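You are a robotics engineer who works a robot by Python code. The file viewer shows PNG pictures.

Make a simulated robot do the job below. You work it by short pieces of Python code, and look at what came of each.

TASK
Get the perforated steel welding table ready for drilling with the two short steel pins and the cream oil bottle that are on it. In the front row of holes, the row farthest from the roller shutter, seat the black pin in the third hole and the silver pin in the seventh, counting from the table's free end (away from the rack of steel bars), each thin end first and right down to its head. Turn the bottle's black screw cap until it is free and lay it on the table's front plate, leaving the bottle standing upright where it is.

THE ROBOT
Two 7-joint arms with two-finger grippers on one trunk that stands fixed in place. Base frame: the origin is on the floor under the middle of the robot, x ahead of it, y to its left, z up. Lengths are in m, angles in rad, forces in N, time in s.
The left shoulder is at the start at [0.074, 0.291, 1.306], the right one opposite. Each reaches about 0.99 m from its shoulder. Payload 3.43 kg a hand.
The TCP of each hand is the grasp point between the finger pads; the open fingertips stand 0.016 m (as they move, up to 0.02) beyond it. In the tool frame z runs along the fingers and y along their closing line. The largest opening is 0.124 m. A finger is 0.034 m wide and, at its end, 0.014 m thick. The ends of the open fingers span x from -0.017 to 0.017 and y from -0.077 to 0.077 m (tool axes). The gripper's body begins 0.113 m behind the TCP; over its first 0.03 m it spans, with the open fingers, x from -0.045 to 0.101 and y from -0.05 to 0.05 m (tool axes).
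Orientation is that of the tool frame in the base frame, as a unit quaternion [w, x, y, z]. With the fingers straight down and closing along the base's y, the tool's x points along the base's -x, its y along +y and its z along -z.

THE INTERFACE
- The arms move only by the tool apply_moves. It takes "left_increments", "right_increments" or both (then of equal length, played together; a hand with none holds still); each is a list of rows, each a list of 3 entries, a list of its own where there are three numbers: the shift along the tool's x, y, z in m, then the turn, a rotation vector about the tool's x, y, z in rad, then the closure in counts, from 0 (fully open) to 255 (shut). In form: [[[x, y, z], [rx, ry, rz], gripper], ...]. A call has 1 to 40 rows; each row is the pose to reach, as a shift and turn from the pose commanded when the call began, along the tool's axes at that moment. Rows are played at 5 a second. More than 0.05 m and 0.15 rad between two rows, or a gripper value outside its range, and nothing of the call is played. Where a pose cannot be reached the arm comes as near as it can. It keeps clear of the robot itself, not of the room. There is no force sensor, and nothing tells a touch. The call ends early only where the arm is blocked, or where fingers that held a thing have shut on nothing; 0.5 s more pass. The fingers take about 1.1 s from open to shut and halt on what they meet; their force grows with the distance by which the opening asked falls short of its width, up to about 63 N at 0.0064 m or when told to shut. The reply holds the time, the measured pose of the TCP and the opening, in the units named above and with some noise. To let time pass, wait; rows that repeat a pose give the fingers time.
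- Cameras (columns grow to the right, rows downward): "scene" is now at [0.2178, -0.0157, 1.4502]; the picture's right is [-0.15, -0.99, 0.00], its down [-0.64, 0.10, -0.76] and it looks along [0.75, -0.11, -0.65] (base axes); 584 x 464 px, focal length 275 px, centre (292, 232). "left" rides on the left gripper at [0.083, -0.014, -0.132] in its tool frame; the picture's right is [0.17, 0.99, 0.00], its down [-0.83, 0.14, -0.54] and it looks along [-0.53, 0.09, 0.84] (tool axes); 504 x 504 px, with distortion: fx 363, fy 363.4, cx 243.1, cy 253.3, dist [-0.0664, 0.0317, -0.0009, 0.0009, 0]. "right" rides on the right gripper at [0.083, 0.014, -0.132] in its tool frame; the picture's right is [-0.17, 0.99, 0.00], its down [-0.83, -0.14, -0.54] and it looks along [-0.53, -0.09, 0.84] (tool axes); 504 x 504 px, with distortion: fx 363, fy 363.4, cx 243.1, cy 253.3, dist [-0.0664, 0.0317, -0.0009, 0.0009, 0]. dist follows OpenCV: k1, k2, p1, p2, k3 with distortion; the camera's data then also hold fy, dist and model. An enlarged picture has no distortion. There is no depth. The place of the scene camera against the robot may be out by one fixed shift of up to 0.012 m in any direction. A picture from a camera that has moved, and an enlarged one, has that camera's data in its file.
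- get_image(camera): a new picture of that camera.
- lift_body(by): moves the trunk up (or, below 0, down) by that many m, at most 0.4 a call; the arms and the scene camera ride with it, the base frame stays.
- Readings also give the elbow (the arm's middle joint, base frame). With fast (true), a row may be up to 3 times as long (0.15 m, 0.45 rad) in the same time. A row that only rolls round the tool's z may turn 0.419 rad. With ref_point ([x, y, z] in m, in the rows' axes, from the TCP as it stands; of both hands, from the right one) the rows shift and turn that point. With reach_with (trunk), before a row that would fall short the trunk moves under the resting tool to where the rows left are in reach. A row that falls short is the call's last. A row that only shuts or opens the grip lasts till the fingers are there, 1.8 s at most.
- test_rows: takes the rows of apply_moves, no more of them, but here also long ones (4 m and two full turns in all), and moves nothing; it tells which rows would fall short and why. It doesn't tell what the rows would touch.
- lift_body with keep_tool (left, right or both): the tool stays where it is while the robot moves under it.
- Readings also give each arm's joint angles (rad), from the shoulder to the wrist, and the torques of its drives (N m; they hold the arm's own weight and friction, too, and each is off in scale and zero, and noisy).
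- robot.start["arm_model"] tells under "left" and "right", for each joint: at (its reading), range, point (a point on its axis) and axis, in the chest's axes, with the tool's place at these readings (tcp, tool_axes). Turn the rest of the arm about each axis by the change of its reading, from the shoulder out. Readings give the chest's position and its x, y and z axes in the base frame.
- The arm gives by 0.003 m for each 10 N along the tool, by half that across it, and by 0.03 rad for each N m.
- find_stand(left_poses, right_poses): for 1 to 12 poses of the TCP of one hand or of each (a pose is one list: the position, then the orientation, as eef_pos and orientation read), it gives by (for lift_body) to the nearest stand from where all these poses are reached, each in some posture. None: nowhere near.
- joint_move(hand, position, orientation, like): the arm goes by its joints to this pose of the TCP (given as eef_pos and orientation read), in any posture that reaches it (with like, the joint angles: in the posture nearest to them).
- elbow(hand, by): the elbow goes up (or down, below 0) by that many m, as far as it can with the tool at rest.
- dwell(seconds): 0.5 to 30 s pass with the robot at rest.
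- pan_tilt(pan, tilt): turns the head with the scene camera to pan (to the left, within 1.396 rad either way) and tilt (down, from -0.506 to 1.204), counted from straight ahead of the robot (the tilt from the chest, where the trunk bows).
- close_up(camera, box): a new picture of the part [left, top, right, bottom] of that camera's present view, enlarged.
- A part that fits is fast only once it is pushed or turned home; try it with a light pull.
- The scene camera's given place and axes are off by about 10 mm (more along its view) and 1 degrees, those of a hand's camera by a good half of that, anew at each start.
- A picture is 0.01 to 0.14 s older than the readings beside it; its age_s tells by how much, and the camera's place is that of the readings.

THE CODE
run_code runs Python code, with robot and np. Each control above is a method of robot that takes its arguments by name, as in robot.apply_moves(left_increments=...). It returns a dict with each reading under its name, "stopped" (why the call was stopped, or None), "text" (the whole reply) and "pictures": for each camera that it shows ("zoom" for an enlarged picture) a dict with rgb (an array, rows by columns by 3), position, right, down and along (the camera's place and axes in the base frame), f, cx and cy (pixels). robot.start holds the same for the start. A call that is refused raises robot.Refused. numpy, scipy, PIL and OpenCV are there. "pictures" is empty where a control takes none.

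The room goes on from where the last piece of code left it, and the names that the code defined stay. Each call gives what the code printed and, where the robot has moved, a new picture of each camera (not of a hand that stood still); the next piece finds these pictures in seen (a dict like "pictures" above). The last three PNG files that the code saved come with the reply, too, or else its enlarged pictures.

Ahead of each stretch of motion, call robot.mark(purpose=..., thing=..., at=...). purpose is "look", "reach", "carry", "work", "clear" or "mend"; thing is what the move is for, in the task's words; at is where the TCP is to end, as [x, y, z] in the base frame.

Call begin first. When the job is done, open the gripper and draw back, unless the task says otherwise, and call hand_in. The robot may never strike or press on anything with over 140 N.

Request:
begin()

```text
The code runs in /workdir/runs/start0.
t: 0.0
left_eef_pos: [0.5676, 0.1673, 1.3117]
left_orientation: [0.0, 0.0, 1.0, 0.0]
left_gripper_width: 0.1239
left_joint angles: [2.943, 0.178, -2.152, 1.374, -1.459, 0.934, 2.545]
left_joint torques: [15.12, 4.21, 3.72, -7.25, -0.38, 0.32, 0.41]
left_elbow: [0.3221, 0.3312, 1.5975]
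right_eef_pos: [0.5172, -0.3068, 1.2518]
right_orientation: [0.0, 0.0, 1.0, 0.0]
right_gripper_width: 0.1241
right_joint angles: [-0.145, 2.56, 0.934, 1.796, -1.391, 0.738, 2.594]
right_joint torques: [18.78, 5.59, 6.06, -6.35, -0.1, 0.02, 0.1]
right_elbow: [0.2826, -0.48, 1.5706]
trunk travel left (down, up): [-0.461, 0.13]
chest position: [0.0558, 0.0007, 1.3153]
chest axes: [[0.8941, 0.0002, -0.4479], [-0.0002, 1.0, 0.0], [0.4479, 0.0001, 0.8941]]
head pan, tilt: [-0.15, 0.71]
at 0 s; pictures: scene, right, left
```

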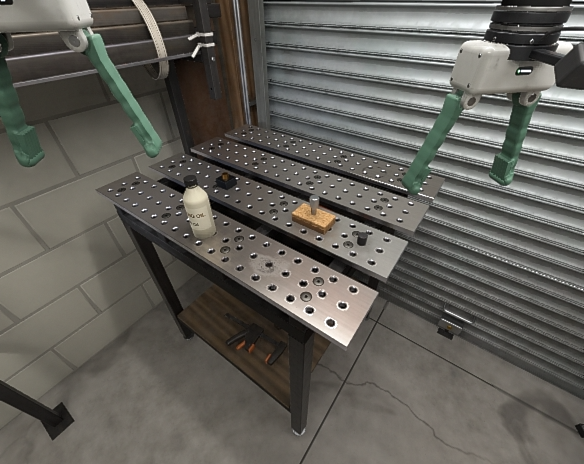

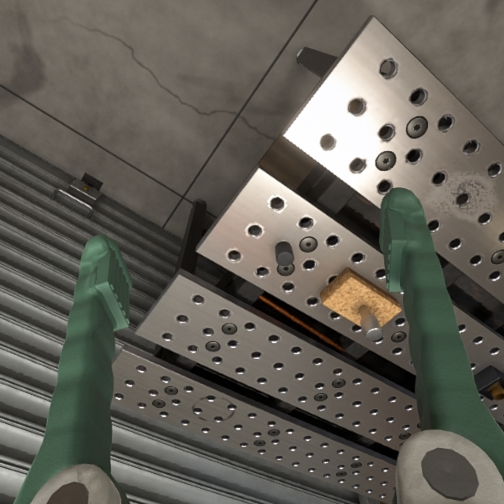

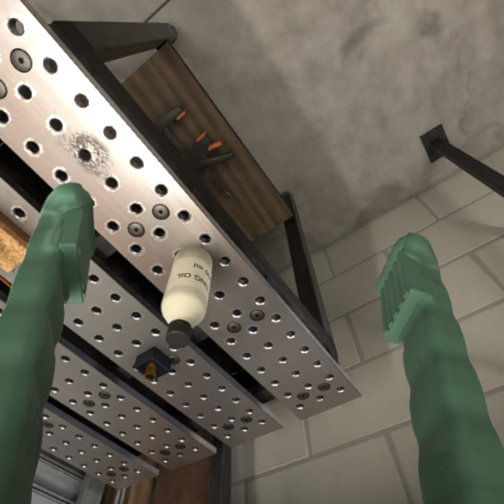

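```python
import json, PIL.Image as I
st=robot.start
print({k:v for k,v in st.items() if k not in('pictures',)})
for k,v in st['pictures'].items(): print(k,{a:b for a,b in v.items() if a!='rgb'})
def save(p,n): I.fromarray(p['rgb'] if isinstance(p,dict) else p).save(n)
Z={}
def zoom(cam,box,name):
    r=robot.close_up(camera=cam,box=box); p=r['pictures']['zoom']; Z[name]=p; save(p,name+'.png'); return p
p=zoom('scene',[200,170,420,350],'s1'); print({a:b for a,b in p.items() if a!='rgb'},p['rgb'].shape)
zoom('scene',[280,180,380,260],'s2')
zoom('scene',[160,160,260,250],'s3')
```

```text
{'stopped': None, 'text': 't: 0.0\nleft_eef_pos: [0.5676, 0.1673, 1.3117]\nleft_orientation: [0.0, 0.0, 1.0, 0.0]\nleft_gripper_width: 0.1239\nleft_joint angles: [2.943, 0.178, -2.152, 1.374, -1.459, 0.934, 2.545]\nleft_joint torques: [15.12, 4.21, 3.72, -7.25, -0.38, 0.32, 0.41]\nleft_elbow: [0.3221, 0.3312, 1.5975]\nright_eef_pos: [0.5172, -0.3068, 1.2518]\nright_orientation: [0.0, 0.0, 1.0, 0.0]\nright_gripper_width: 0.1241\nright_joint angles: [-0.145, 2.56, 0.934, 1.796, -1.391, 0.738, 2.594]\nright_joint torques: [18.78, 5.59, 6.06, -6.35, -0.1, 0.02, 0.1]\nright_elbow: [0.2826, -0.48, 1.5706]\ntrunk travel left (down, up): [-0.461, 0.13]\nchest position: [0.0558, 0.0007, 1.3153]\nchest axes: [[0.8941, 0.0002, -0.4479], [-0.0002, 1.0, 0.0], [0.4479, 0.0001, 0.8941]]\nhead pan, tilt: [-0.15, 0.71]', 't': 0.0, 'left_eef_pos': [0.5676, 0.1673, 1.3117], 'left_orientation': [0.0, 0.0, 1.0, 0.0], 'left_gripper_width': 0.1239, 'left_joint angles': [2.943, 0.178, -2.152, 1.374, -1.459, 0.934, 2.545], 'left_joint torques': [15.12, 4.21, 3.72, -7.25, -0.38, 0.32, 0.41], 'left_elbow': [0.3221, 0.3312, 1.5975], 'right_eef_pos': [0.5172, -0.3068, 1.2518], 'right_orientation': [0.0, 0.0, 1.0, 0.0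], 'right_gripper_width': 0.1241, 'right_joint angles': [-0.145, 2.56, 0.934, 1.796, -1.391, 0.738, 2.594], 'right_joint torques': [18.78, 5.59, 6.06, -6.35, -0.1, 0.02, 0.1], 'right_elbow': [0.2826, -0.48, 1.5706], 'trunk travel left (down, up)': [-0.461, 0.13], 'chest position': [0.0558, 0.0007, 1.3153], 'chest axes': [[0.8941, 0.0002, -0.4479], [-0.0002, 1.0, 0.0], [0.4479, 0.0001, 0.8941]], 'head pan, tilt': [-0.15, 0.71], 'arm_model': {'left': {'at': [2.9421, 0.17837, -2.15182, 1.37427, -1.45997, 0.93305, 2.54486], 'range': [[-1.15192, 2.96706], [-0.40143, 2.56563], [-2.56563, 2.56563], [0.03491, 2.51327], [-1.46608, 1.46608], [-2.00713, 2.00713], [-3.00197, 3.00197]], 'point': [[0.02, 0.216, 0.0], [0.02, 0.291, 0.0], [0.0425, 0.3115, 0.1114], [0.1133, 0.3328, 0.3724], [0.2794, 0.1313, 0.4641], [0.3485, 0.1676, 0.4453], [0.3731, 0.1676, 0.3961]], 'axis': [[0.0, -1.0, 0.0], [-0.9802, 0.0, 0.1982], [-0.1951, -0.1775, -0.9646], [0.8, 0.5402, -0.2612], [-0.0805, -0.3347, -0.9389], [-0.5025, 0.8271, -0.2517], [-0.4479, 0.0, 0.8941]], 'slides': [False, False, False, False, False, False, False], 'tcp': [0.4582, 0.1676, 0.2262], 'tool_axes': [[-0.8941, -0.0002, -0.4479], [-0.0001, 1.0, -0.0001], [0.4479, 0.0, -0.8941]]}, 'right': {'at': [-0.14451, 2.56005, 0.93427, 1.79612, -1.39173, 0.7381, 2.59373], 'range': [[-1.15192, 2.96706], [-0.40143, 2.56563], [-2.56563, 2.56563], [0.03491, 2.51327], [-1.46608, 1.46608], [-2.00713, 2.00713], [-3.00197, 3.00197]], 'point': [[0.02, -0.2161, 0.0], [0.02, -0.291, 0.0], [0.0339, -0.3544, 0.0955], [0.0872, -0.4808, 0.3295], [0.263, -0.2793, 0.4013], [0.3308, -0.3075, 0.3689], [0.3554, -0.3074, 0.3197]], 'axis': [[0.0, -1.0, 0.0], [-0.9896, 0.0, 0.144], [0.1203, -0.5494, 0.8269], [-0.7488, 0.4967, 0.4389], [0.263, -0.3853, 0.8845], [0.4654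, 0.8537, 0.2335], [0.4482, 0.0002, -0.8939]], 'slides': [False, False, False, False, False, False, False], 'tcp': [0.4406, -0.3074, 0.1498], 'tool_axes': [[-0.8939, -0.0002, -0.4482], [-0.0003, 1.0, 0.0], [0.4482, 0.0002, -0.8939]]}}}
scene {'position': array([ 0.2178, -0.0157,  1.4502]), 'right': array([-0.1494, -0.9888,  0.    ]), 'down': array([-0.6441,  0.0974, -0.7587]), 'along': array([ 0.7502, -0.1134, -0.6515]), 'f': 275.4, 'cx': 292.0, 'cy': 232.0, 'age_s': 0.035}
right {'position': array([ 0.4337, -0.2938,  1.3832]), 'right': array([0.1647, 0.9863, 0.    ]), 'down': array([ 0.8309, -0.1388,  0.5388]), 'along': array([ 0.5314, -0.0887, -0.8424]), 'f': 363.0, 'cx': 243.1, 'cy': 253.3, 'fy': 363.4, 'dist': array([-0.0664,  0.0317, -0.0009,  0.0009,  0.    ]), 'model': 'radial', 'age_s': 0.024}
left {'position': array([0.484 , 0.1533, 1.4432]), 'right': array([-0.167 ,  0.986 ,  0.0011]), 'down': array([0.83  , 0.14  , 0.5399]), 'along': array([ 0.5322,  0.091 , -0.8417]), 'f': 363.0, 'cx': 243.1, 'cy': 253.3, 'fy': 363.4, 'dist': array([-0.0664,  0.0317, -0.0009,  0.0009,  0.    ]), 'model': 'radial', 'age_s': 0.043}
{'position': array([ 0.2178, -0.0157,  1.4502]), 'right': array([-0.1494, -0.9888,  0.    ]), 'down': array([-0.6441,  0.0974, -0.7587]), 'along': array([ 0.7502, -0.1134, -0.6515]), 'f': 710.0, 'cx': 245.6, 'cy': 159.8, 'age_s': 0.035} (464, 584, 3)
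at 0 s; pictures: s1.png, s2.png, s3.png
```

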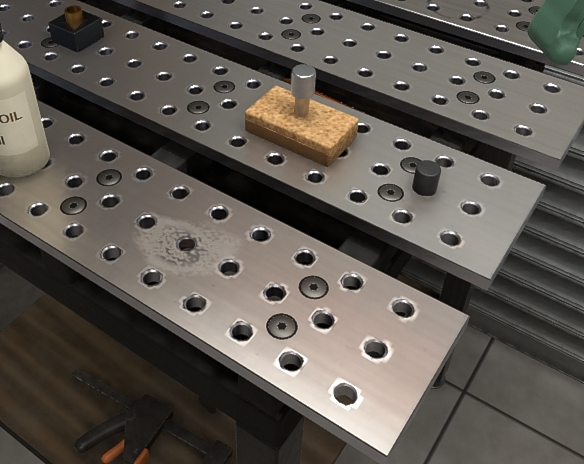

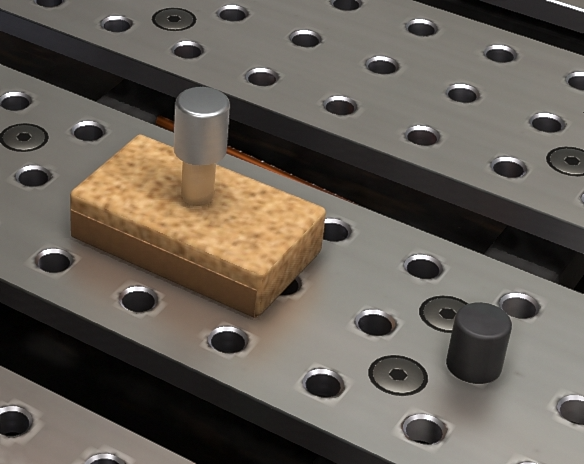

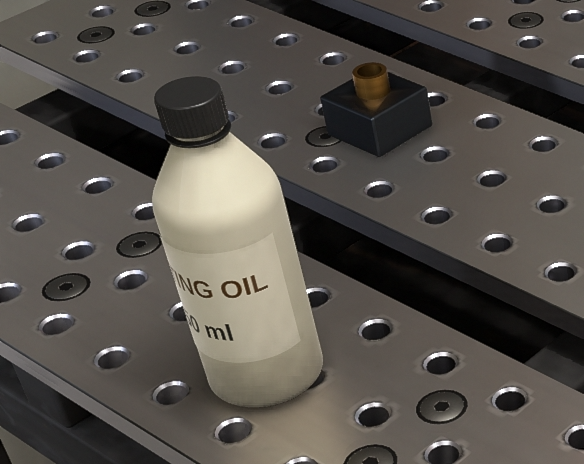

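```python
zoom('right',[250,210,410,370],'r1')
zoom('right',[270,0,504,234],'r2')
zoom('left',[110,220,290,400],'l1')
for k in ['r1','r2','l1']: print({a:b for a,b in Z[k].items() if a!='rgb'},Z[k]['rgb'].shape)
```

```text
{'position': array([ 0.4337, -0.2938,  1.3832]), 'right': array([0.1647, 0.9863, 0.    ]), 'down': array([ 0.8309, -0.1388,  0.5388]), 'along': array([ 0.5314, -0.0887, -0.8424]), 'f': 1122.8, 'cx': -21.6, 'cy': 135.8, 'age_s': 0.024} (504, 504, 3)
{'position': array([ 0.4337, -0.2938,  1.3832]), 'right': array([0.1647, 0.9863, 0.    ]), 'down': array([ 0.8309, -0.1388,  0.5388]), 'along': array([ 0.5314, -0.0887, -0.8424]), 'f': 755.0, 'cx': -56.0, 'cy': 543.5, 'age_s': 0.024} (504, 504, 3)
{'position': array([0.484 , 0.1533, 1.4432]), 'right': array([-0.167 ,  0.986 ,  0.0011]), 'down': array([0.83  , 0.14  , 0.5399]), 'along': array([ 0.5322,  0.091 , -0.8417]), 'f': 999.4, 'cx': 373.5, 'cy': 92.4, 'age_s': 0.043} (504, 504, 3)
at 0 s; pictures: r1.png, r2.png, l1.png
```

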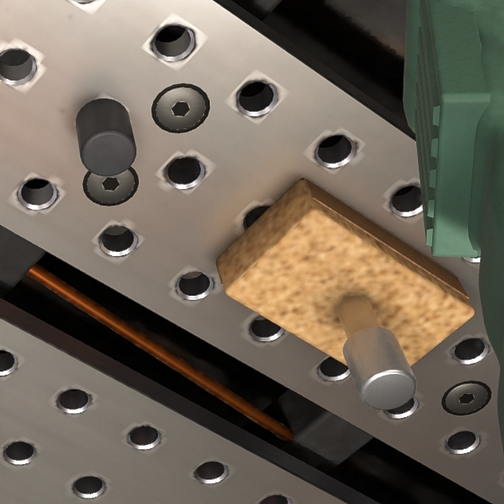

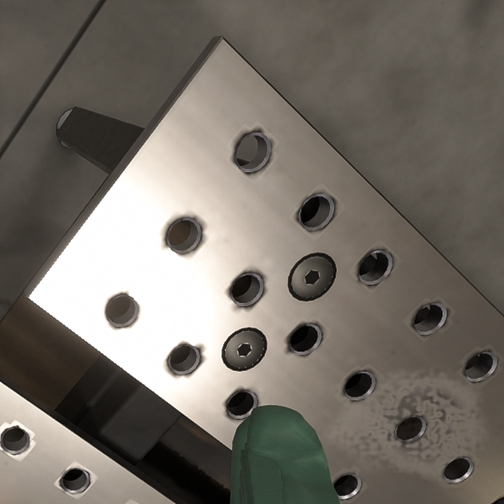

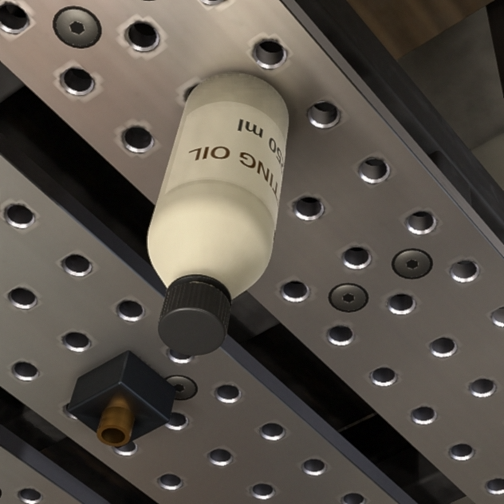

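```python
import cv2
from scipy.spatial.transform import Rotation as Ro
from scipy.optimize import least_squares
def camR(p): return np.array([p['right'],p['down'],p['along']]).T
def ray(p,uv):
    if 'dist' in p:
        K=np.array([[p['f'],0,p['cx']],[0,p['fy'],p['cy']],[0,0,1]])
        x,y=cv2.undistortPoints(np.array([[uv]],float),K,np.array(p['dist']))[0,0]
    else: x,y=(uv[0]-p['cx'])/p['f'],(uv[1]-p['cy'])/p['f']
    d=camR(p)@np.array([x,y,1.]); return np.array(p['position']),d/np.linalg.norm(d)
def proj(p,X):
    X=np.atleast_2d(X); c=(X-p['position'])@camR(p); x=c[:,0]/c[:,2]; y=c[:,1]/c[:,2]
    if 'dist' in p:
        k1,k2,p1,p2,k3=p['dist']; r2=x*x+y*y; g=1+k1*r2+k2*r2*r2
        x,y=x*g+2*p1*x*y+p2*(r2+2*x*x), y*g+p1*(r2+2*y*y)+2*p2*x*y
    return np.c_[p['f']*x+p['cx'],p.get('fy',p['f'])*y+p['cy']]
def tri(obs):
    A=np.zeros((3,3));b=np.zeros(3);rs=[ray(p,uv) for p,uv in obs]
    for o,d in rs: M=np.eye(3)-np.outer(d,d);A+=M;b+=M@o
    X=np.linalg.solve(A,b); return X,[np.linalg.norm(np.cross(X-o,d)) for o,d in rs]
def onz(p,uv,z):
    o,d=ray(p,uv); return o+d*(z-o[2])/d[2]
S={(0,0):(345,393),(1,0):(291,361),(2,0):(241.5,331),(3,0):(195,303),(4,0):(152,277.5),(5,0):(111,253),(6,0):(73,230.5),(7,0):(38,209.5),(0,1):(375.5,349),(1,1):(323,319.5),(2,1):(274,293),(3,1):(229,267),(4,1):(186,244),(5,1):(147,222),(6,1):(110,201),(7,1):(75,181),(0,2):(403,308),(1,2):(352,282),(2,2):(305,257.5),(3,2):(260,234.5),(4,2):(218,213),(5,2):(179,192.5),(6,2):(142,173.5),(7,2):(108,156)}
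Rr={(0,0):(252,151),(1,0):(316,211),(2,0):(375,267),(3,0):(429,317),(4,0):(480,366),(0,1):(184,235),(1,1):(246,289),(2,1):(305,339),(3,1):(359,385),(4,1):(411,428),(5,1):(458,469),(0,2):(122,311),(1,2):(184,359),(2,2):(242,404),(4,2):(346,486)}
np.set_printoptions(precision=4,suppress=True)
for k in Rr: print(k,*tri([(Z['s1'],S[k]),(Z['r2'],Rr[k])]))
print('black top',tri([(Z['s2'],(482,319)),(Z['r1'],(107,153))]))
print('silver top',tri([(Z['s2'],(202,100)),(Z['r1'],(387,389))]))
print('cap top',tri([(Z['s3'],(188,93)),(Z['l1'],(192,331))]))
```

```text
(0, 0) [ 0.5023 -0.1408  0.9473] [np.float64(0.004806286381762397), np.float64(0.004806286381762463)]
(1, 0) [ 0.5378 -0.1047  0.9458] [np.float64(0.004903648208271274), np.float64(0.00490364820827136)]
(2, 0) [ 0.5734 -0.0688  0.9449] [np.float64(0.004874521866045086), np.float64(0.004874521866045089)]
(3, 0) [ 0.6086 -0.0328  0.9439] [np.float64(0.005596145598074386), np.float64(0.0055961455980744245)]
(4, 0) [0.6448 0.0036 0.9423] [np.float64(0.005257225543225088), np.float64(0.005257225543225231)]
(0, 1) [ 0.5376 -0.1756  0.9481] [np.float64(0.004563565392337897), np.float64(0.0045635653923379645)]
(1, 1) [ 0.5735 -0.14    0.9463] [np.float64(0.005100404600151998), np.float64(0.005100404600151972)]
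(2, 1) [ 0.6094 -0.1036  0.9443] [np.float64(0.005103368189919101), np.float64(0.005103368189918924)]
(3, 1) [ 0.6448 -0.0679  0.9441] [np.float64(0.005687998503978403), np.float64(0.005687998503978502)]
(4, 1) [ 0.6806 -0.0309  0.9426] [np.float64(0.005704739778283501), np.float64(0.005704739778283301)]
(5, 1) [0.7166 0.005  0.9416] [np.float64(0.005653650830874641), np.float64(0.005653650830874625)]
(0, 2) [ 0.573  -0.2107  0.9497] [np.float64(0.004791361689859052), np.float64(0.0047913616898590285)]
(1, 2) [ 0.6086 -0.1749  0.9478] [np.float64(0.00514389374606966), np.float64(0.005143893746069446)]
(2, 2) [ 0.6439 -0.1392  0.9469] [np.float64(0.005279678842670566), np.float64(0.005279678842670718)]
(4, 2) [ 0.7175 -0.0663  0.9423] [np.float64(0.006037177524610525), np.float64(0.0060371775246107085)]
black top (array([ 0.7147, -0.2797,  0.9773]), [np.float64(0.006654805740728665), np.float64(0.006654805740728715)])
silver top (array([ 0.826 , -0.1724,  1.0294]), [np.float64(0.007266392191824342), np.float64(0.007266392191824419)])
cap top (array([0.8135, 0.1316, 1.1312]), [np.float64(0.0030988803090190743), np.float64(0.0030988803090189303)])
at 0 s; pictures: none, as the robot has not moved
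```

```python
T=dict(o=np.array([0.5023,-0.1408,0.946]),yaw=np.radians(45.2))
def tR(): 
    c,s=np.cos(T['yaw']),np.sin(T['yaw']); return np.array([[c,s,0],[s,-c,0],[0,0,1.]])
def tw(u,v,h=0): return T['o']+tR()@np.array([u,v,h])
def wt(X): return tR().T@(np.array(X)-T['o'])
def rect(p,u0,u1,v0,v1,res,h=0):
    us=np.arange(u0,u1,res);vs=np.arange(v0,v1,res)
    U,V=np.meshgrid(us,vs)
    X=np.c_[U.ravel(),V.ravel(),np.full(U.size,h)]@tR().T+T['o']
    m=proj(p,X).reshape(*U.shape,2).astype(np.float32)
    return cv2.remap(p['rgb'],m[...,0],m[...,1],cv2.INTER_CUBIC)
for c in ['scene','right','left']:
    save(rect(st['pictures'][c],-0.1,1.0,-0.1,0.8,0.001),'rect_'+c+'.png')
```

```text
at 0 s; pictures: rect_scene.png, rect_right.png, rect_left.png
```

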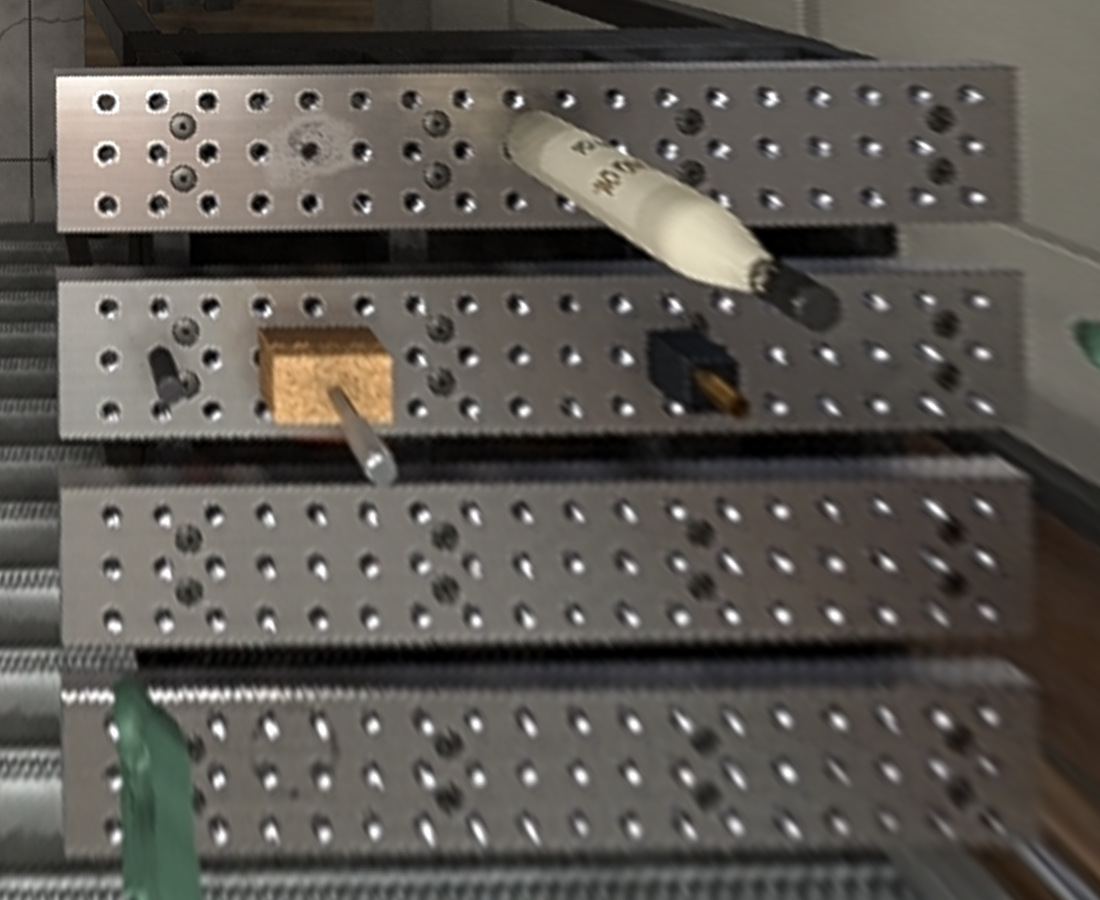

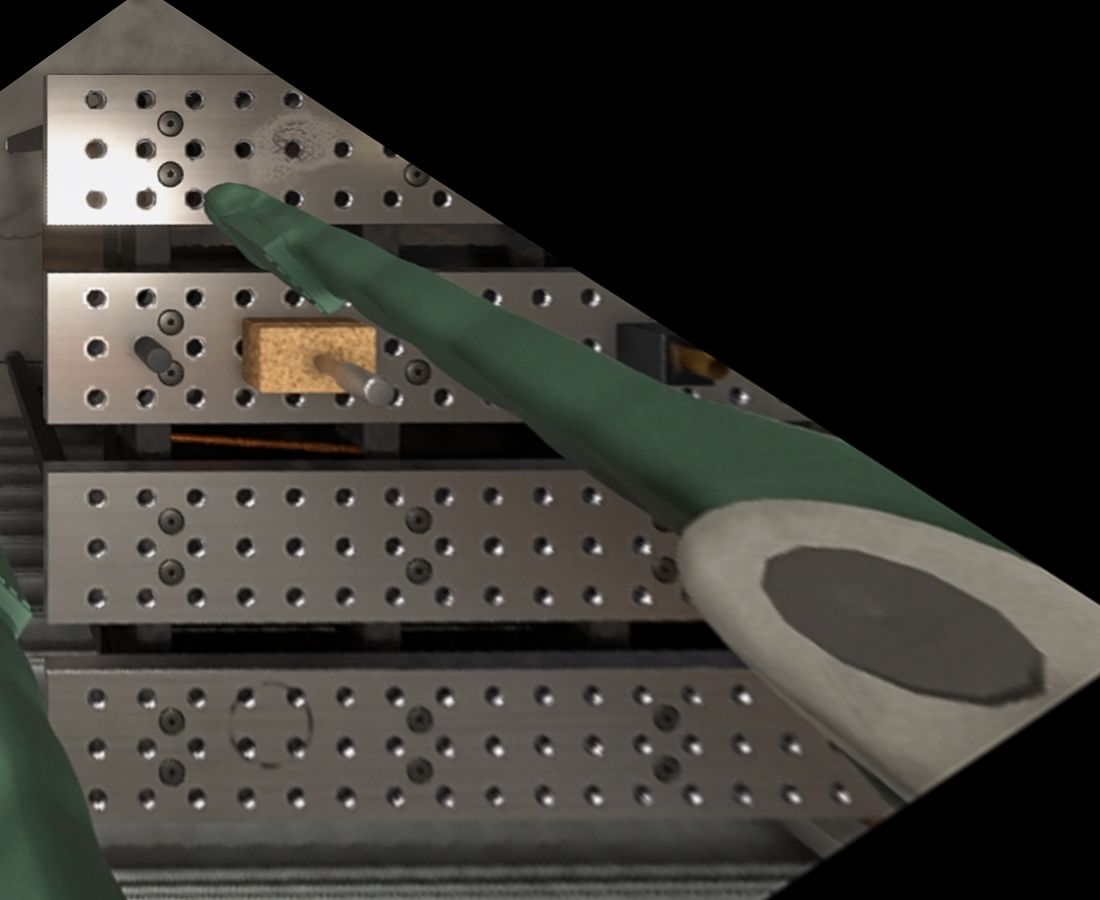

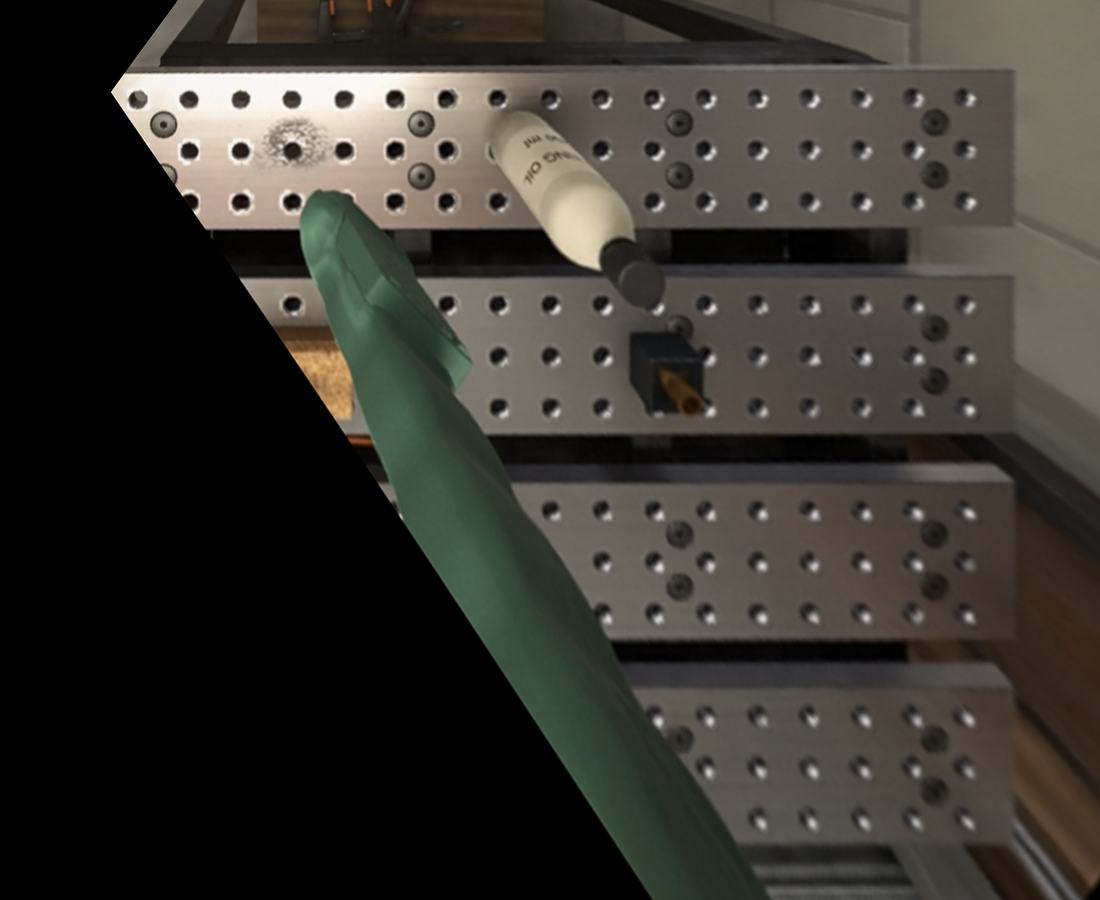

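```python
def zoomat(cam,base,X,half,name=None):
    uv=proj(base,X)[0]; H,W=base['rgb'].shape[:2]
    hx=half*W/H
    l=int(round(np.clip(uv[0]-hx,0,W-2*hx)));t=int(round(np.clip(uv[1]-half,0,H-2*half)))
    p=robot.close_up(camera=cam,box=[l,t,int(l+2*hx),int(t+2*half)])['pictures']['zoom']
    if name: Z[name]=p; save(p,name+'.png')
    return p
ims=[]
for c,u in [('right',0.075),('scene',0.075),('left',0.075)]:
    p=zoomat(c,st['pictures'][c],tw(u,0.025),45)
    ims.append(rect(p,u-0.05,u+0.05,-0.025,0.075,0.0002))
a=np.hstack(ims)
ims=[]
for c,u,v in [('right',0.075,0.225),('scene',0.325,0.025),('left',0.325,0.025)]:
    p=zoomat(c,st['pictures'][c],tw(u,v),45)
    ims.append(rect(p,u-0.05,u+0.05,v-0.05,v+0.05,0.0002))
save(np.vstack([a,np.hstack(ims)]),'holes.png')
```

```text
Traceback (most recent call last):
  File "code5", line 18, in <module>
    save(np.vstack([a,np.hstack(ims)]),'holes.png')
                      ~~~~~~~~~^^^^^
ValueError: all the input array dimensions except for the concatenation axis must match exactly, but along dimension 0, the array at index 0 has size 501 and the array at index 1 has size 500
at 0 s; pictures: 011_zoom.png, 012_zoom.png, 013_zoom.png
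```

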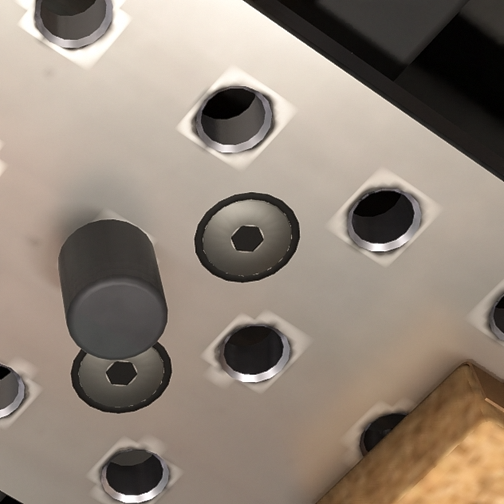

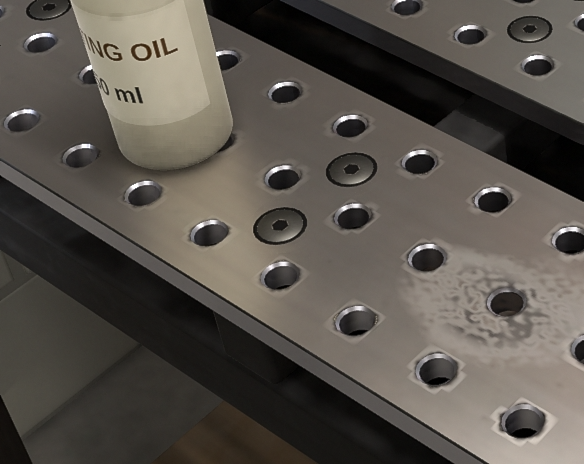

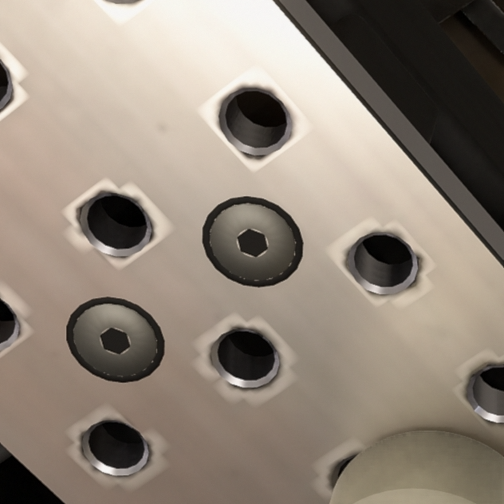

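```python
from scipy.ndimage import map_coordinates, gaussian_filter, gaussian_filter1d
def rectc(p,u,v,half,res,h=0):
    n=int(round(half/res)); a=np.arange(-n,n+1)*res
    U,V=np.meshgrid(u+a,v+a)
    X=np.c_[U.ravel(),V.ravel(),np.full(U.size,h)]@tR().T+T['o']
    m=proj(p,X).reshape(*U.shape,2).astype(np.float32)
    return cv2.remap(p['rgb'],m[...,0],m[...,1],cv2.INTER_CUBIC)
# camera corrections in camera frame: dt(3), dr(3)
C={c:np.zeros(6) for c in ['scene','left','right']}
def cor(p,c6):
    q=dict(p);R=camR(p);u,_,vt=np.linalg.svd(R);R=u@vt
    q['position']=np.array(p['position'])+R@c6[:3];R2=R@Ro.from_rotvec(c6[3:6]).as_matrix()
    q['right'],q['down'],q['along']=R2.T;return q
def pnp(p,uvs,TP):
    X=np.array([tw(*t) for t in TP])
    f=lambda c:np.r_[(proj(cor(p,c),X)-uvs).ravel(),c[:3]/0.05,c[3:]/0.1]
    r=least_squares(f,np.zeros(6),loss='soft_l1');return r.x,r.fun[:-6]
# rough from rectified pictures
rough={'scene':{(.075,.025):(183,126),(.075,.075):(183,178),(.325,.025):(437,124),(.575,.025):(690,121),(.822,.025):(940,118),(.075,.425):(188,538),(.325,.425):(444,535),(.075,.225):(185,331),(.822,.425):(951,528)},
'right':{(.075,.025):(170,124),(.075,.075):(170,174),(.075,.225):(171,322),(.325,.275):(418,371),(.075,.425):(171,521),(.325,.425):(418,520),(.075,.675):(172,772),(.575,.675):(668,768)},
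'left':{(.075,.025):(163,124),(.325,.025):(421,124),(.575,.025):(679,123),(.822,.025):(934,123),(.822,.425):(934,534),(.575,.425):(679,534),(.325,.075):(421,176)}}
for c in rough:
    p=st['pictures'][c]
    uvs=np.array([proj(p,tw(a*0.001-0.1,b*0.001-0.1))[0] for a,b in rough[c].values()])
    C[c],res=pnp(p,uvs,list(rough[c].keys()));print(c,C[c],np.abs(res).max())
def fitcirc(P):
    A=np.c_[2*P,np.ones(len(P))];s=np.linalg.lstsq(A,(P**2).sum(1),rcond=None)[0];return s[:2],np.sqrt(s[2]+s[0]**2+s[1]**2)
def fitbolt(q,u,v,R0=0.0128,search=0.003):
    res=0.0001;im=rectc(q,u,v,0.02,res);g=np.log(gaussian_filter(im.astype(float).mean(2),1.0)+40);c=np.array([200.,200.])
    g=gaussian_filter(im.astype(float).mean(2),1.0)
    th=np.linspace(0,2*np.pi,120,endpoint=False)
    # coarse: hough on outward brightening
    gy,gx=np.gradient(gaussian_filter(g,2));best=None
    n=int(search/res)
    for dx in range(-n,n+1,2):
        for dy in range(-n,n+1,2):
            x=np.round(200+dx+R0/res*np.cos(th)).astype(int);y=np.round(200+dy+R0/res*np.sin(th)).astype(int)
            s=np.minimum(gx[y,x]*np.cos(th)+gy[y,x]*np.sin(th),6).sum()
            if best is None or s>best[0]:best=(s,dx,dy)
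    c=c+best[1:]
    rr=np.arange(R0/res-8,R0/res+8,0.25)
    x=c[0]+np.outer(np.cos(th),rr);y=c[1]+np.outer(np.sin(th),rr)
    d=gaussian_filter1d(map_coordinates(g,[y,x],order=1),5,axis=1,order=1)
    k=d.argmax(1);P=np.c_[x[np.arange(120),k],y[np.arange(120),k]];m=np.ones(120,bool)
    for i in range(4):
        cc,r=fitcirc(P[m]);e=np.linalg.norm(P-cc,axis=1)-r;m=np.abs(e)<max(2.5,2*e[m].std())
    return np.array([u+(cc[0]-200)*res,v+(cc[1]-200)*res]),r*res,np.sqrt((e**2).mean())*res,im
BU=[.075,.325,.575,.822];BV=[.025,.075,.225,.275,.425,.475,.625,.675]
def capture(cam,c6=None,maxd=1.0,half=42,verbose=True,search=0.003):
    c6=C[cam] if c6 is None else c6
    r=robot.get_image(camera=cam);b=r['pictures'][cam];q=cor(b,c6);H,W=b['rgb'].shape[:2];obs={};ps=[b];zs={}
    for i,u in enumerate(BU):
        for j,v in enumerate(BV):
            X=tw(u,v);cc=(X-q['position'])@camR(q)
            if cc[2]<0.05 or np.linalg.norm(cc)>maxd or np.abs(cc[:2]/cc[2]).max()>1.1:continue
            uv=proj(q,X)[0];rad=b['f']*0.014/cc[2]
            if not(rad<uv[0]<W-rad and rad<uv[1]<H-rad):continue
            z=zoomat(cam,q,X,max(half,int(rad*1.6)));zq=cor(z,c6);ps.append(z)
            c,rr,e,im=fitbolt(zq,u,v,search=search)
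            ok=e<0.00022 and abs(rr-0.0128)<0.0006
            if verbose:print(cam,i,j,np.round((c-[u,v])*1000,2),round(rr*1000,2),round(e*1000,2),ok)
            if ok:
                n=(tw(*c)-zq['position'])@camR(zq);obs[(i,j)]=n[:2]/n[2];zs[(i,j)]=z
    pm=dict(b)
    for k in['position','right','down','along']:pm[k]=np.mean([p[k] for p in ps],0)
    if verbose:print('pose sd',np.std([p['position'] for p in ps],0),np.std([p['along'] for p in ps],0))
    return dict(cam=cam,p=pm,obs=obs,zs=zs)
V=[capture(c) for c in ['scene','right','left']]
```

```text
scene [ 0.005   0.0023  0.0067 -0.0056  0.0039  0.011 ] 0.24089347898467395
right [-0.0013  0.0048 -0.0016  0.0021  0.0046  0.0042] 0.30923780299400505
left [-0.0003  0.0008  0.0196 -0.0013 -0.0041  0.0003] 0.31470092121844573
scene 0 0 [-1.54 -0.77] 13.26 0.05 True
scene 0 1 [-1.57  0.18] 13.27 0.05 True
scene 0 2 [-1.64 -0.81] 13.25 0.06 True
scene 0 3 [-1.6   0.25] 13.21 0.34 False
scene 0 4 [-1.78 -0.53] 13.21 0.08 True
scene 0 5 [-1.77  0.66] 13.21 0.08 True
scene 1 0 [-2.25 -0.45] 13.23 0.06 True
scene 1 1 [-2.24  0.44] 13.24 0.06 True
scene 1 2 [-2.18 -0.6 ] 13.2 0.07 True
scene 1 3 [-2.14  0.42] 13.2 0.08 True
scene 1 4 [-2.03 -0.39] 13.21 0.08 True
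scene 2 0 [-3.16 -0.2 ] 13.17 0.08 True
scene 2 1 [-3.11  0.7 ] 13.17 0.17 True
scene 2 2 [-2.86 -0.65] 13.07 0.44 False
pose sd [0. 0. 0.] [0. 0. 0.]
right 0 0 [ 1.2  -1.37] 12.83 0.34 False
right 0 1 [ 1.2  -0.17] 12.9 0.34 False
right 0 2 [1.14 0.43] 12.84 0.34 False
right 0 3 [0.65 1.57] 12.96 0.4 False
right 0 4 [0.22 0.92] 12.95 0.31 False
right 0 5 [0.09 1.9 ] 12.97 0.28 False
right 0 6 [-0.06  0.88] 13.04 0.26 False
right 0 7 [0.21 1.79] 13.2 0.25 False
right 1 2 [-1.16 -2.29] 12.8 0.38 False
right 1 3 [1.6  0.47] 12.93 0.3 False
right 1 4 [0.65 0.57] 13.07 0.3 False
right 1 5 [0.53 1.55] 13.08 0.29 False
right 1 6 [0.69 0.5 ] 13.25 0.06 True
right 1 7 [0.54 1.5 ] 13.23 0.06 True
right 2 3 [-0.16 -1.62] 12.77 0.43 False
right 2 4 [0.73 0.55] 12.76 0.37 False
right 2 5 [0.96 1.34] 13.18 0.21 True
pose sd [0. 0. 0.] [0. 0. 0.]
left 0 0 [0.61 0.66] 12.85 0.35 False
left 1 0 [1.33 0.13] 12.9 0.31 False
left 1 1 [1.34 1.13] 12.92 0.31 False
left 1 2 [3.06 1.82] 12.74 0.43 False
left 1 3 [1.58 2.08] 12.79 0.41 False
left 2 0 [ 1.46 -0.66] 13.07 0.28 False
left 2 1 [1.67 0.3 ] 13.02 0.27 False
left 2 2 [ 1.77 -0.44] 13.05 0.4 False
left 2 3 [3.09 2.82] 12.78 0.5 False
left 2 4 [1.74 0.27] 13.24 0.06 True
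left 2 5 [2.02 1.46] 13.21 0.06 True
left 3 0 [ 1.9  -0.71] 13.25 0.04 True
left 3 1 [1.86 0.7 ] 13.17 0.06 True
left 3 2 [ 2.24 -0.26] 13.2 0.06 True
left 3 3 [2.38 0.82] 13.16 0.08 True
pose sd [0. 0. 0.] [0. 0. 0.]
at 0 s; pictures: 060_zoom.png, 061_zoom.png, 062_zoom.png
```

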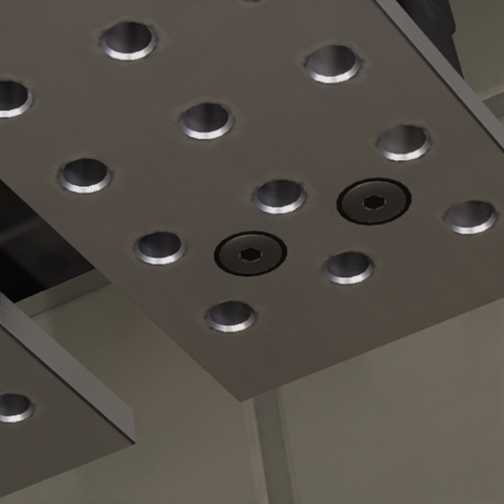

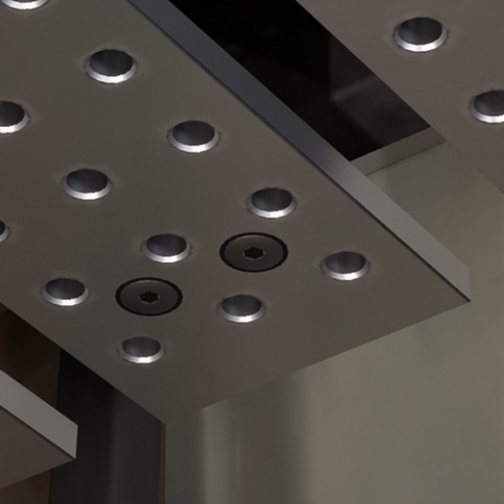

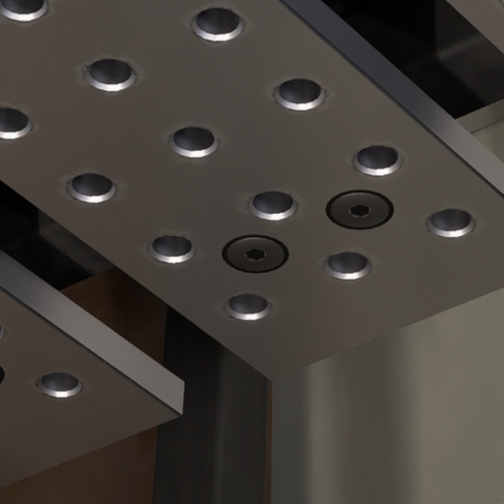

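```python
def fitbolt(q,u,v,R0=0.01325,search=0.003):
    res=0.0001;im=rectc(q,u,v,0.025,res);c=np.array([250.,250.])
    g=gaussian_filter(im.astype(float).mean(2),1.0)
    th=np.linspace(0,2*np.pi,120,endpoint=False)
    gy,gx=np.gradient(gaussian_filter(g,2));best=None
    n=int(search/res)
    for dx in range(-n,n+1,2):
        for dy in range(-n,n+1,2):
            x=np.round(250+dx+R0/res*np.cos(th)).astype(int);y=np.round(250+dy+R0/res*np.sin(th)).astype(int)
            s=np.minimum(gx[y,x]*np.cos(th)+gy[y,x]*np.sin(th),12).sum()
            if best is None or s>best[0]:best=(s,dx,dy)
    c=c+best[1:]
    for it in range(2):
        rr=np.arange(R0/res-8,R0/res+8,0.25)
        x=c[0]+np.outer(np.cos(th),rr);y=c[1]+np.outer(np.sin(th),rr)
        d=gaussian_filter1d(map_coordinates(g,[y,x],order=1),5,axis=1,order=1)
        k=d.argmax(1);P=np.c_[x[np.arange(120),k],y[np.arange(120),k]];m=np.ones(120,bool)
        for i in range(4):
            cc,r=fitcirc(P[m]);e=np.linalg.norm(P-cc,axis=1)-r;m=np.abs(e)<max(1.5,2*e[m].std())
        c=cc
    return np.array([u+(cc[0]-250)*res,v+(cc[1]-250)*res]),r*res,np.sqrt((e**2).mean())*res,im
BU=[.075,.325,.575,.822];BV=[.0245,.0755,.2245,.2755,.4245,.4755,.6245,.6755]
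def capture(cam,c6=None,maxd=1.05,half=42,verbose=True,search=0.004):
    c6=C[cam] if c6 is None else c6
    r=robot.get_image(camera=cam);b=r['pictures'][cam];q=cor(b,c6);H,W=b['rgb'].shape[:2];obs={};ps=[b];zs={}
    for i,u in enumerate(BU):
        for j,v in enumerate(BV):
            X=tw(u,v);cc=(X-q['position'])@camR(q)
            if cc[2]<0.05 or np.linalg.norm(cc)>maxd or np.abs(cc[:2]/cc[2]).max()>1.1:continue
            uv=proj(q,X)[0];rad=b['f']*0.014/cc[2]
            if not(rad<uv[0]<W-rad and rad<uv[1]<H-rad):continue
            z=zoomat(cam,q,X,max(half,int(rad*1.6)));zq=cor(z,c6);ps.append(z)
            c,rr,e,im=fitbolt(zq,u,v,search=search)
            ok=e<0.00013 and abs(rr-0.01325)<0.0006
            if verbose:print(cam,i,j,np.round((c-[u,v])*1000,2),round(rr*1000,2),round(e*1000,2),ok)
            if ok:
                n=(tw(*c)-zq['position'])@camR(zq);obs[(i,j)]=n[:2]/n[2];zs[(i,j)]=z
    return dict(cam=cam,p=b,obs=obs,zs=zs,r=r)
V=[capture(c,verbose=False) for c in ['scene','right','left']]
print(V[0]['r']['text'])
def f(x):
    out=[];bu=np.r_[.075,x[18],.575,x[19]];bv=np.r_[.0245,x[20:27]]
    for n,w in enumerate(V):
        q=cor(w['p'],x[6*n:6*n+6])
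        for (i,j),o in w['obs'].items():
            c=(tw(bu[i],bv[j])-q['position'])@camR(q);out+=list((c[:2]/c[2]-o)*c[2]*1000)
    return np.array(out)
r=least_squares(f,np.r_[np.zeros(18),.325,.822,BV[1:]]);print(r.x[:18].reshape(3,6),r.x[18:]*1000,r.fun.std(),np.abs(r.fun).max(),[len(w['obs']) for w in V])
for n,w in enumerate(V):C[w['cam']]=r.x[6*n:6*n+6]
BU=list(np.r_[.075,r.x[18],.575,r.x[19]]);BV=list(np.r_[.0245,r.x[20:27]])
rows=[]
for u,v in[(0.1,0),(0.3,0),(0.1,0.25)]:
    ims=[]
    for c in['scene','right','left']:
        z=zoomat(c,cor(st['pictures'][c],C[c]),tw(u,v),40);im=rectc(cor(z,C[c]),u,v,0.016,0.0001).copy()
        cv2.circle(im,(160,160),95,(255,0,0),1);cv2.drawMarker(im,(160,160),(0,255,0),0,10);ims.append(im)
    rows.append(np.hstack(ims))
save(np.vstack(rows),'holes.png')
```

```text
taken
[[ 0.0052  0.0003  0.0061 -0.0071  0.0018  0.0114]
 [-0.0014  0.0038 -0.0006  0.0011  0.0047  0.0042]
 [-0.0001  0.0009  0.0198 -0.0001 -0.0051  0.0011]] [325.0212 821.9188  75.5072 224.5228 275.5182 424.5645 475.5947 624.6253
 675.6283] 0.02530771407727689 0.061146414276776334 [11, 13, 13]
at 0 s; pictures: holes.png
```

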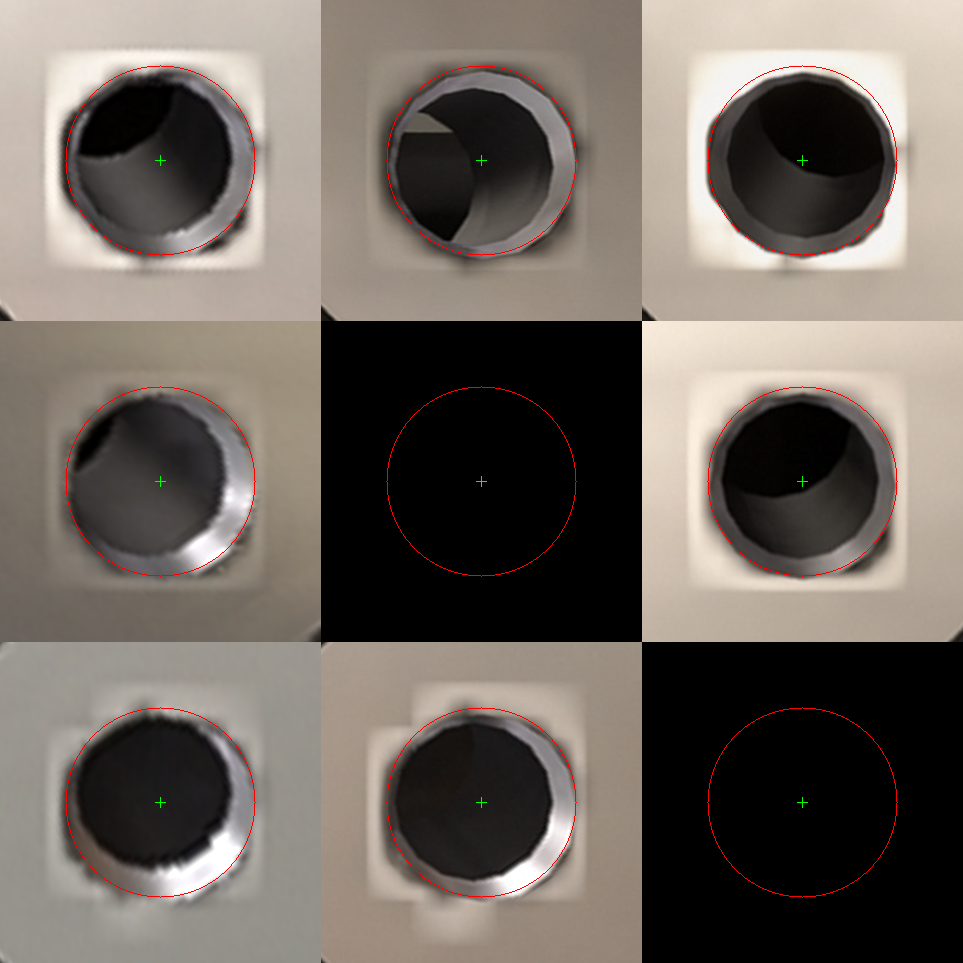

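```python
P0=st['pictures']
def Q(n,c): return cor(Z[n],C[c])
for nm,o in [('black',[(Q('s2','scene'),(482,319)),(Q('r1','right'),(107,153))]),('silver',[(Q('s2','scene'),(202,100)),(Q('r1','right'),(387,389))]),('cap',[(Q('s3','scene'),(188,93)),(Q('l1','left'),(192,331))]),('bush',[(Q('s3','scene'),(370,70)),(Q('l1','left'),(113,434))]),('silverfoot',[(Q('s2','scene'),(198,198)),(Q('r1','right'),(353,308))])]:
    X,e=tri(o);print(nm,wt(X),e)
def ring(q,im,u,v,h,r,col=(255,0,0),s=1):
    th=np.linspace(0,2*np.pi,60);X=np.array([tw(u+r*np.cos(t),v+r*np.sin(t),h) for t in th])
    uv=(proj(q,X)+0.5)*s-0.5
    cv2.polylines(im,[np.round(uv*16).astype(np.int32)],True,col,1,cv2.LINE_AA,4)
def view(cam,base,c6,X,half,rings=[]):
    z=cor(zoomat(cam,cor(base,c6),X,half),c6);im=z['rgb'].copy()
    for r in rings:ring(z,im,*r)
    o=np.zeros((504,im.shape[1],3),np.uint8);o[:im.shape[0]]=im
    return o,z
save(np.hstack([view(c,P0[c],C[c],tw(.05,.25,.015),22,[(.05,.25,0,.0115),(.05,.25,.03,.0115)])[0] for c in['scene','right']]),'a.png')
save(np.hstack([view(c,P0[c],C[c],tw(.205,.25,.05),40,[])[0] for c in['scene','right']]),'b.png')
save(np.hstack([view(c,P0[c],C[c],tw(.43,.04,.09),62,[])[0] for c in['scene','left']]),'c.png')
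```

```text
black [0.0503 0.2511 0.0264] [np.float64(0.0005793736755627743), np.float64(0.0005793736755628949)]
silver [0.2001 0.2509 0.0849] [np.float64(0.0005777608127223469), np.float64(0.0005777608127220273)]
cap [0.4206 0.041  0.17  ] [np.float64(0.00017236778824292033), np.float64(0.00017236778824290588)]
bush [0.5491 0.2501 0.0451] [np.float64(0.0005270647905260387), np.float64(0.0005270647905262289)]
silverfoot [0.1999 0.2506 0.03  ] [np.float64(0.0008385203966646809), np.float64(0.0008385203966644649)]
at 0 s; pictures: a.png, b.png, c.png
```

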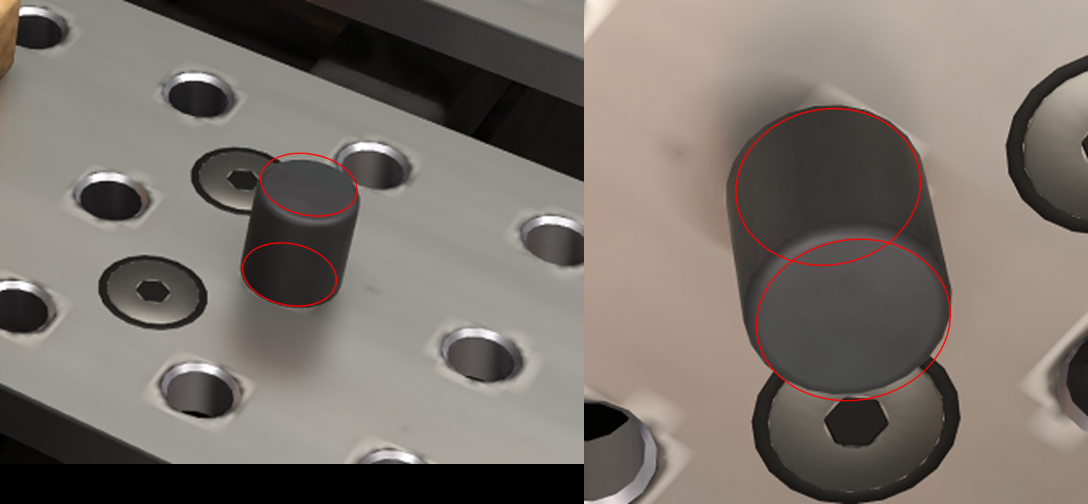

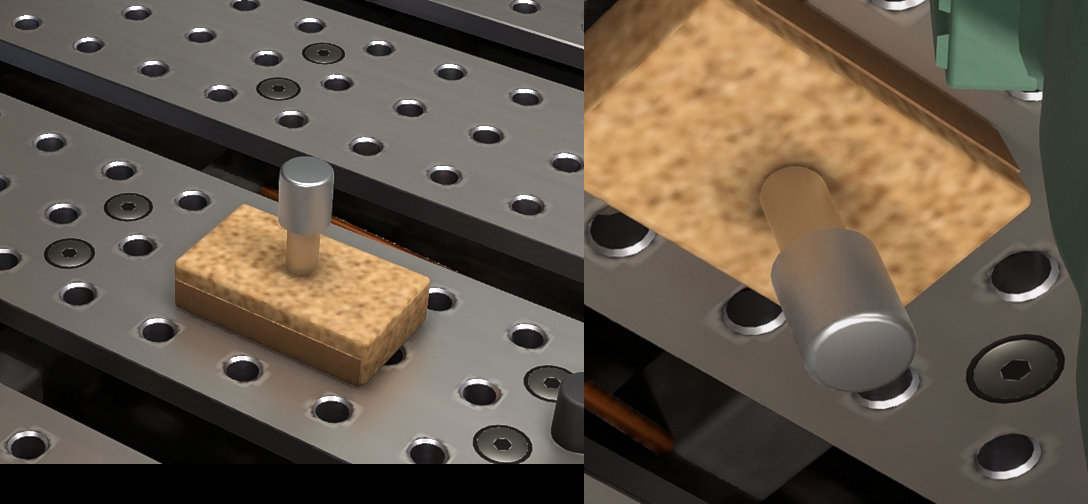

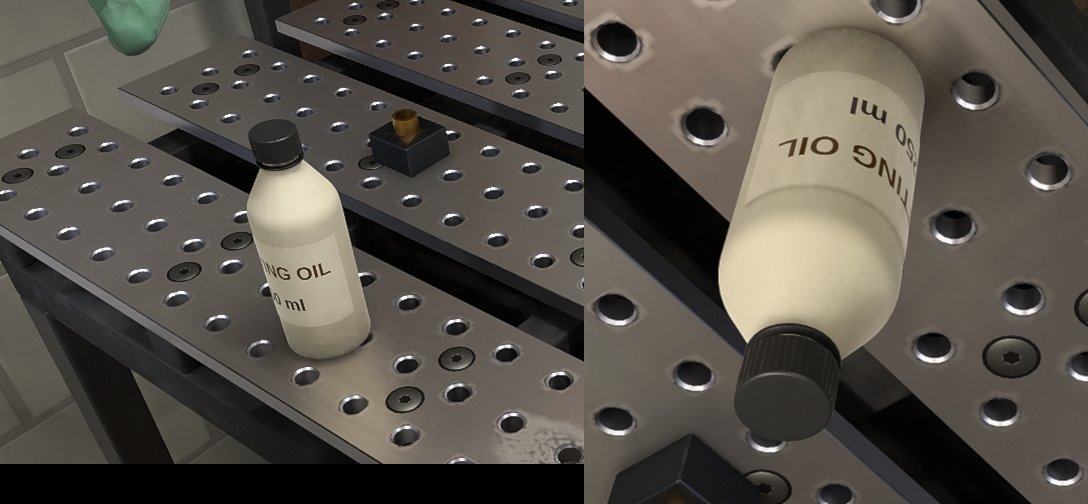

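```python
save(np.hstack([view(c,P0[c],C[c],tw(.05,.25,.015),22,[(.05,.2505,0.001,.0125),(.05,.2505,.0265,.0125)])[0] for c in['scene','right']]),'a.png')
save(np.hstack([view(c,P0[c],C[c],tw(.2,.25,.055),30,[(.2,.2505,.03,.008),(.2,.2505,.057,.0125),(.2,.2505,.084,.0125)])[0] for c in['scene','right']]),'b.png')
save(np.hstack([view(c,P0[c],C[c],tw(.42,.04,.09),hh,[(.4205,.0405,.005,.029),(.4205,.0405,.115,.029),(.4205,.0405,.151,.0155),(.4205,.0405,.169,.0155)])[0] for c,hh in[('scene',40),('left',58)]]),'c.png')
def quat(R):
    q=Ro.from_matrix(R).as_quat();return [float(q[3]),*map(float,q[:3])]
def Rq(q): return Ro.from_quat([*q[1:],q[0]]).as_matrix()
def Rz(a): return Ro.from_rotvec([0,0,a]).as_matrix()
RD=np.diag([-1.,1,-1])
def down(yaw,tilt=0): return Rz(np.radians(yaw))@Ro.from_rotvec([0,-np.radians(tilt),0]).as_matrix()@RD
def pose(X,R): return [*map(float,X),*quat(R)]
sets={'black':dict(right_poses=[pose(tw(.05,.25,.02),down(10)),pose(tw(.05,.25,.1),down(10)),pose(tw(.1,0,.02),down(20))]),
'silver':dict(right_poses=[pose(tw(.2,.25,.075),down(10)),pose(tw(.2,.25,.14),down(10)),pose(tw(.3,0,.02),down(30)),pose(tw(.3,0,.1),down(30))]),
'silverL':dict(left_poses=[pose(tw(.2,.25,.075),down(-20)),pose(tw(.2,.25,.14),down(-20)),pose(tw(.3,0,.02),down(0))]),
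'capL':dict(left_poses=[pose(tw(.42,.04,.165),down(0)),pose(tw(.42,.04,.21),down(0))]),
'capR':dict(right_poses=[pose(tw(.42,.04,.165),down(30)),pose(tw(.42,.04,.21),down(30))]),
'holdR':dict(right_poses=[pose(tw(.42,.04,.08),down(45,70))]),
'both':dict(right_poses=[pose(tw(.42,.04,.08),down(45,70))]*2,left_poses=[pose(tw(.42,.04,.165),down(0)),pose(tw(.42,.04,.21),down(0))])}
for k,v in sets.items():
    try: print(k,robot.find_stand(**v)['text'])
    except Exception as e: print(k,e)
print(down(45,70))
```

```text
black by: -0.1
silver by: None
silverL by: None
capL by: None
capR by: None
holdR by: -0.3
both by: None
[[-0.2418 -0.7071  0.6645]
 [-0.2418  0.7071  0.6645]
 [-0.9397  0.     -0.342 ]]
at 0 s; pictures: scene, a.png, b.png, c.png
```

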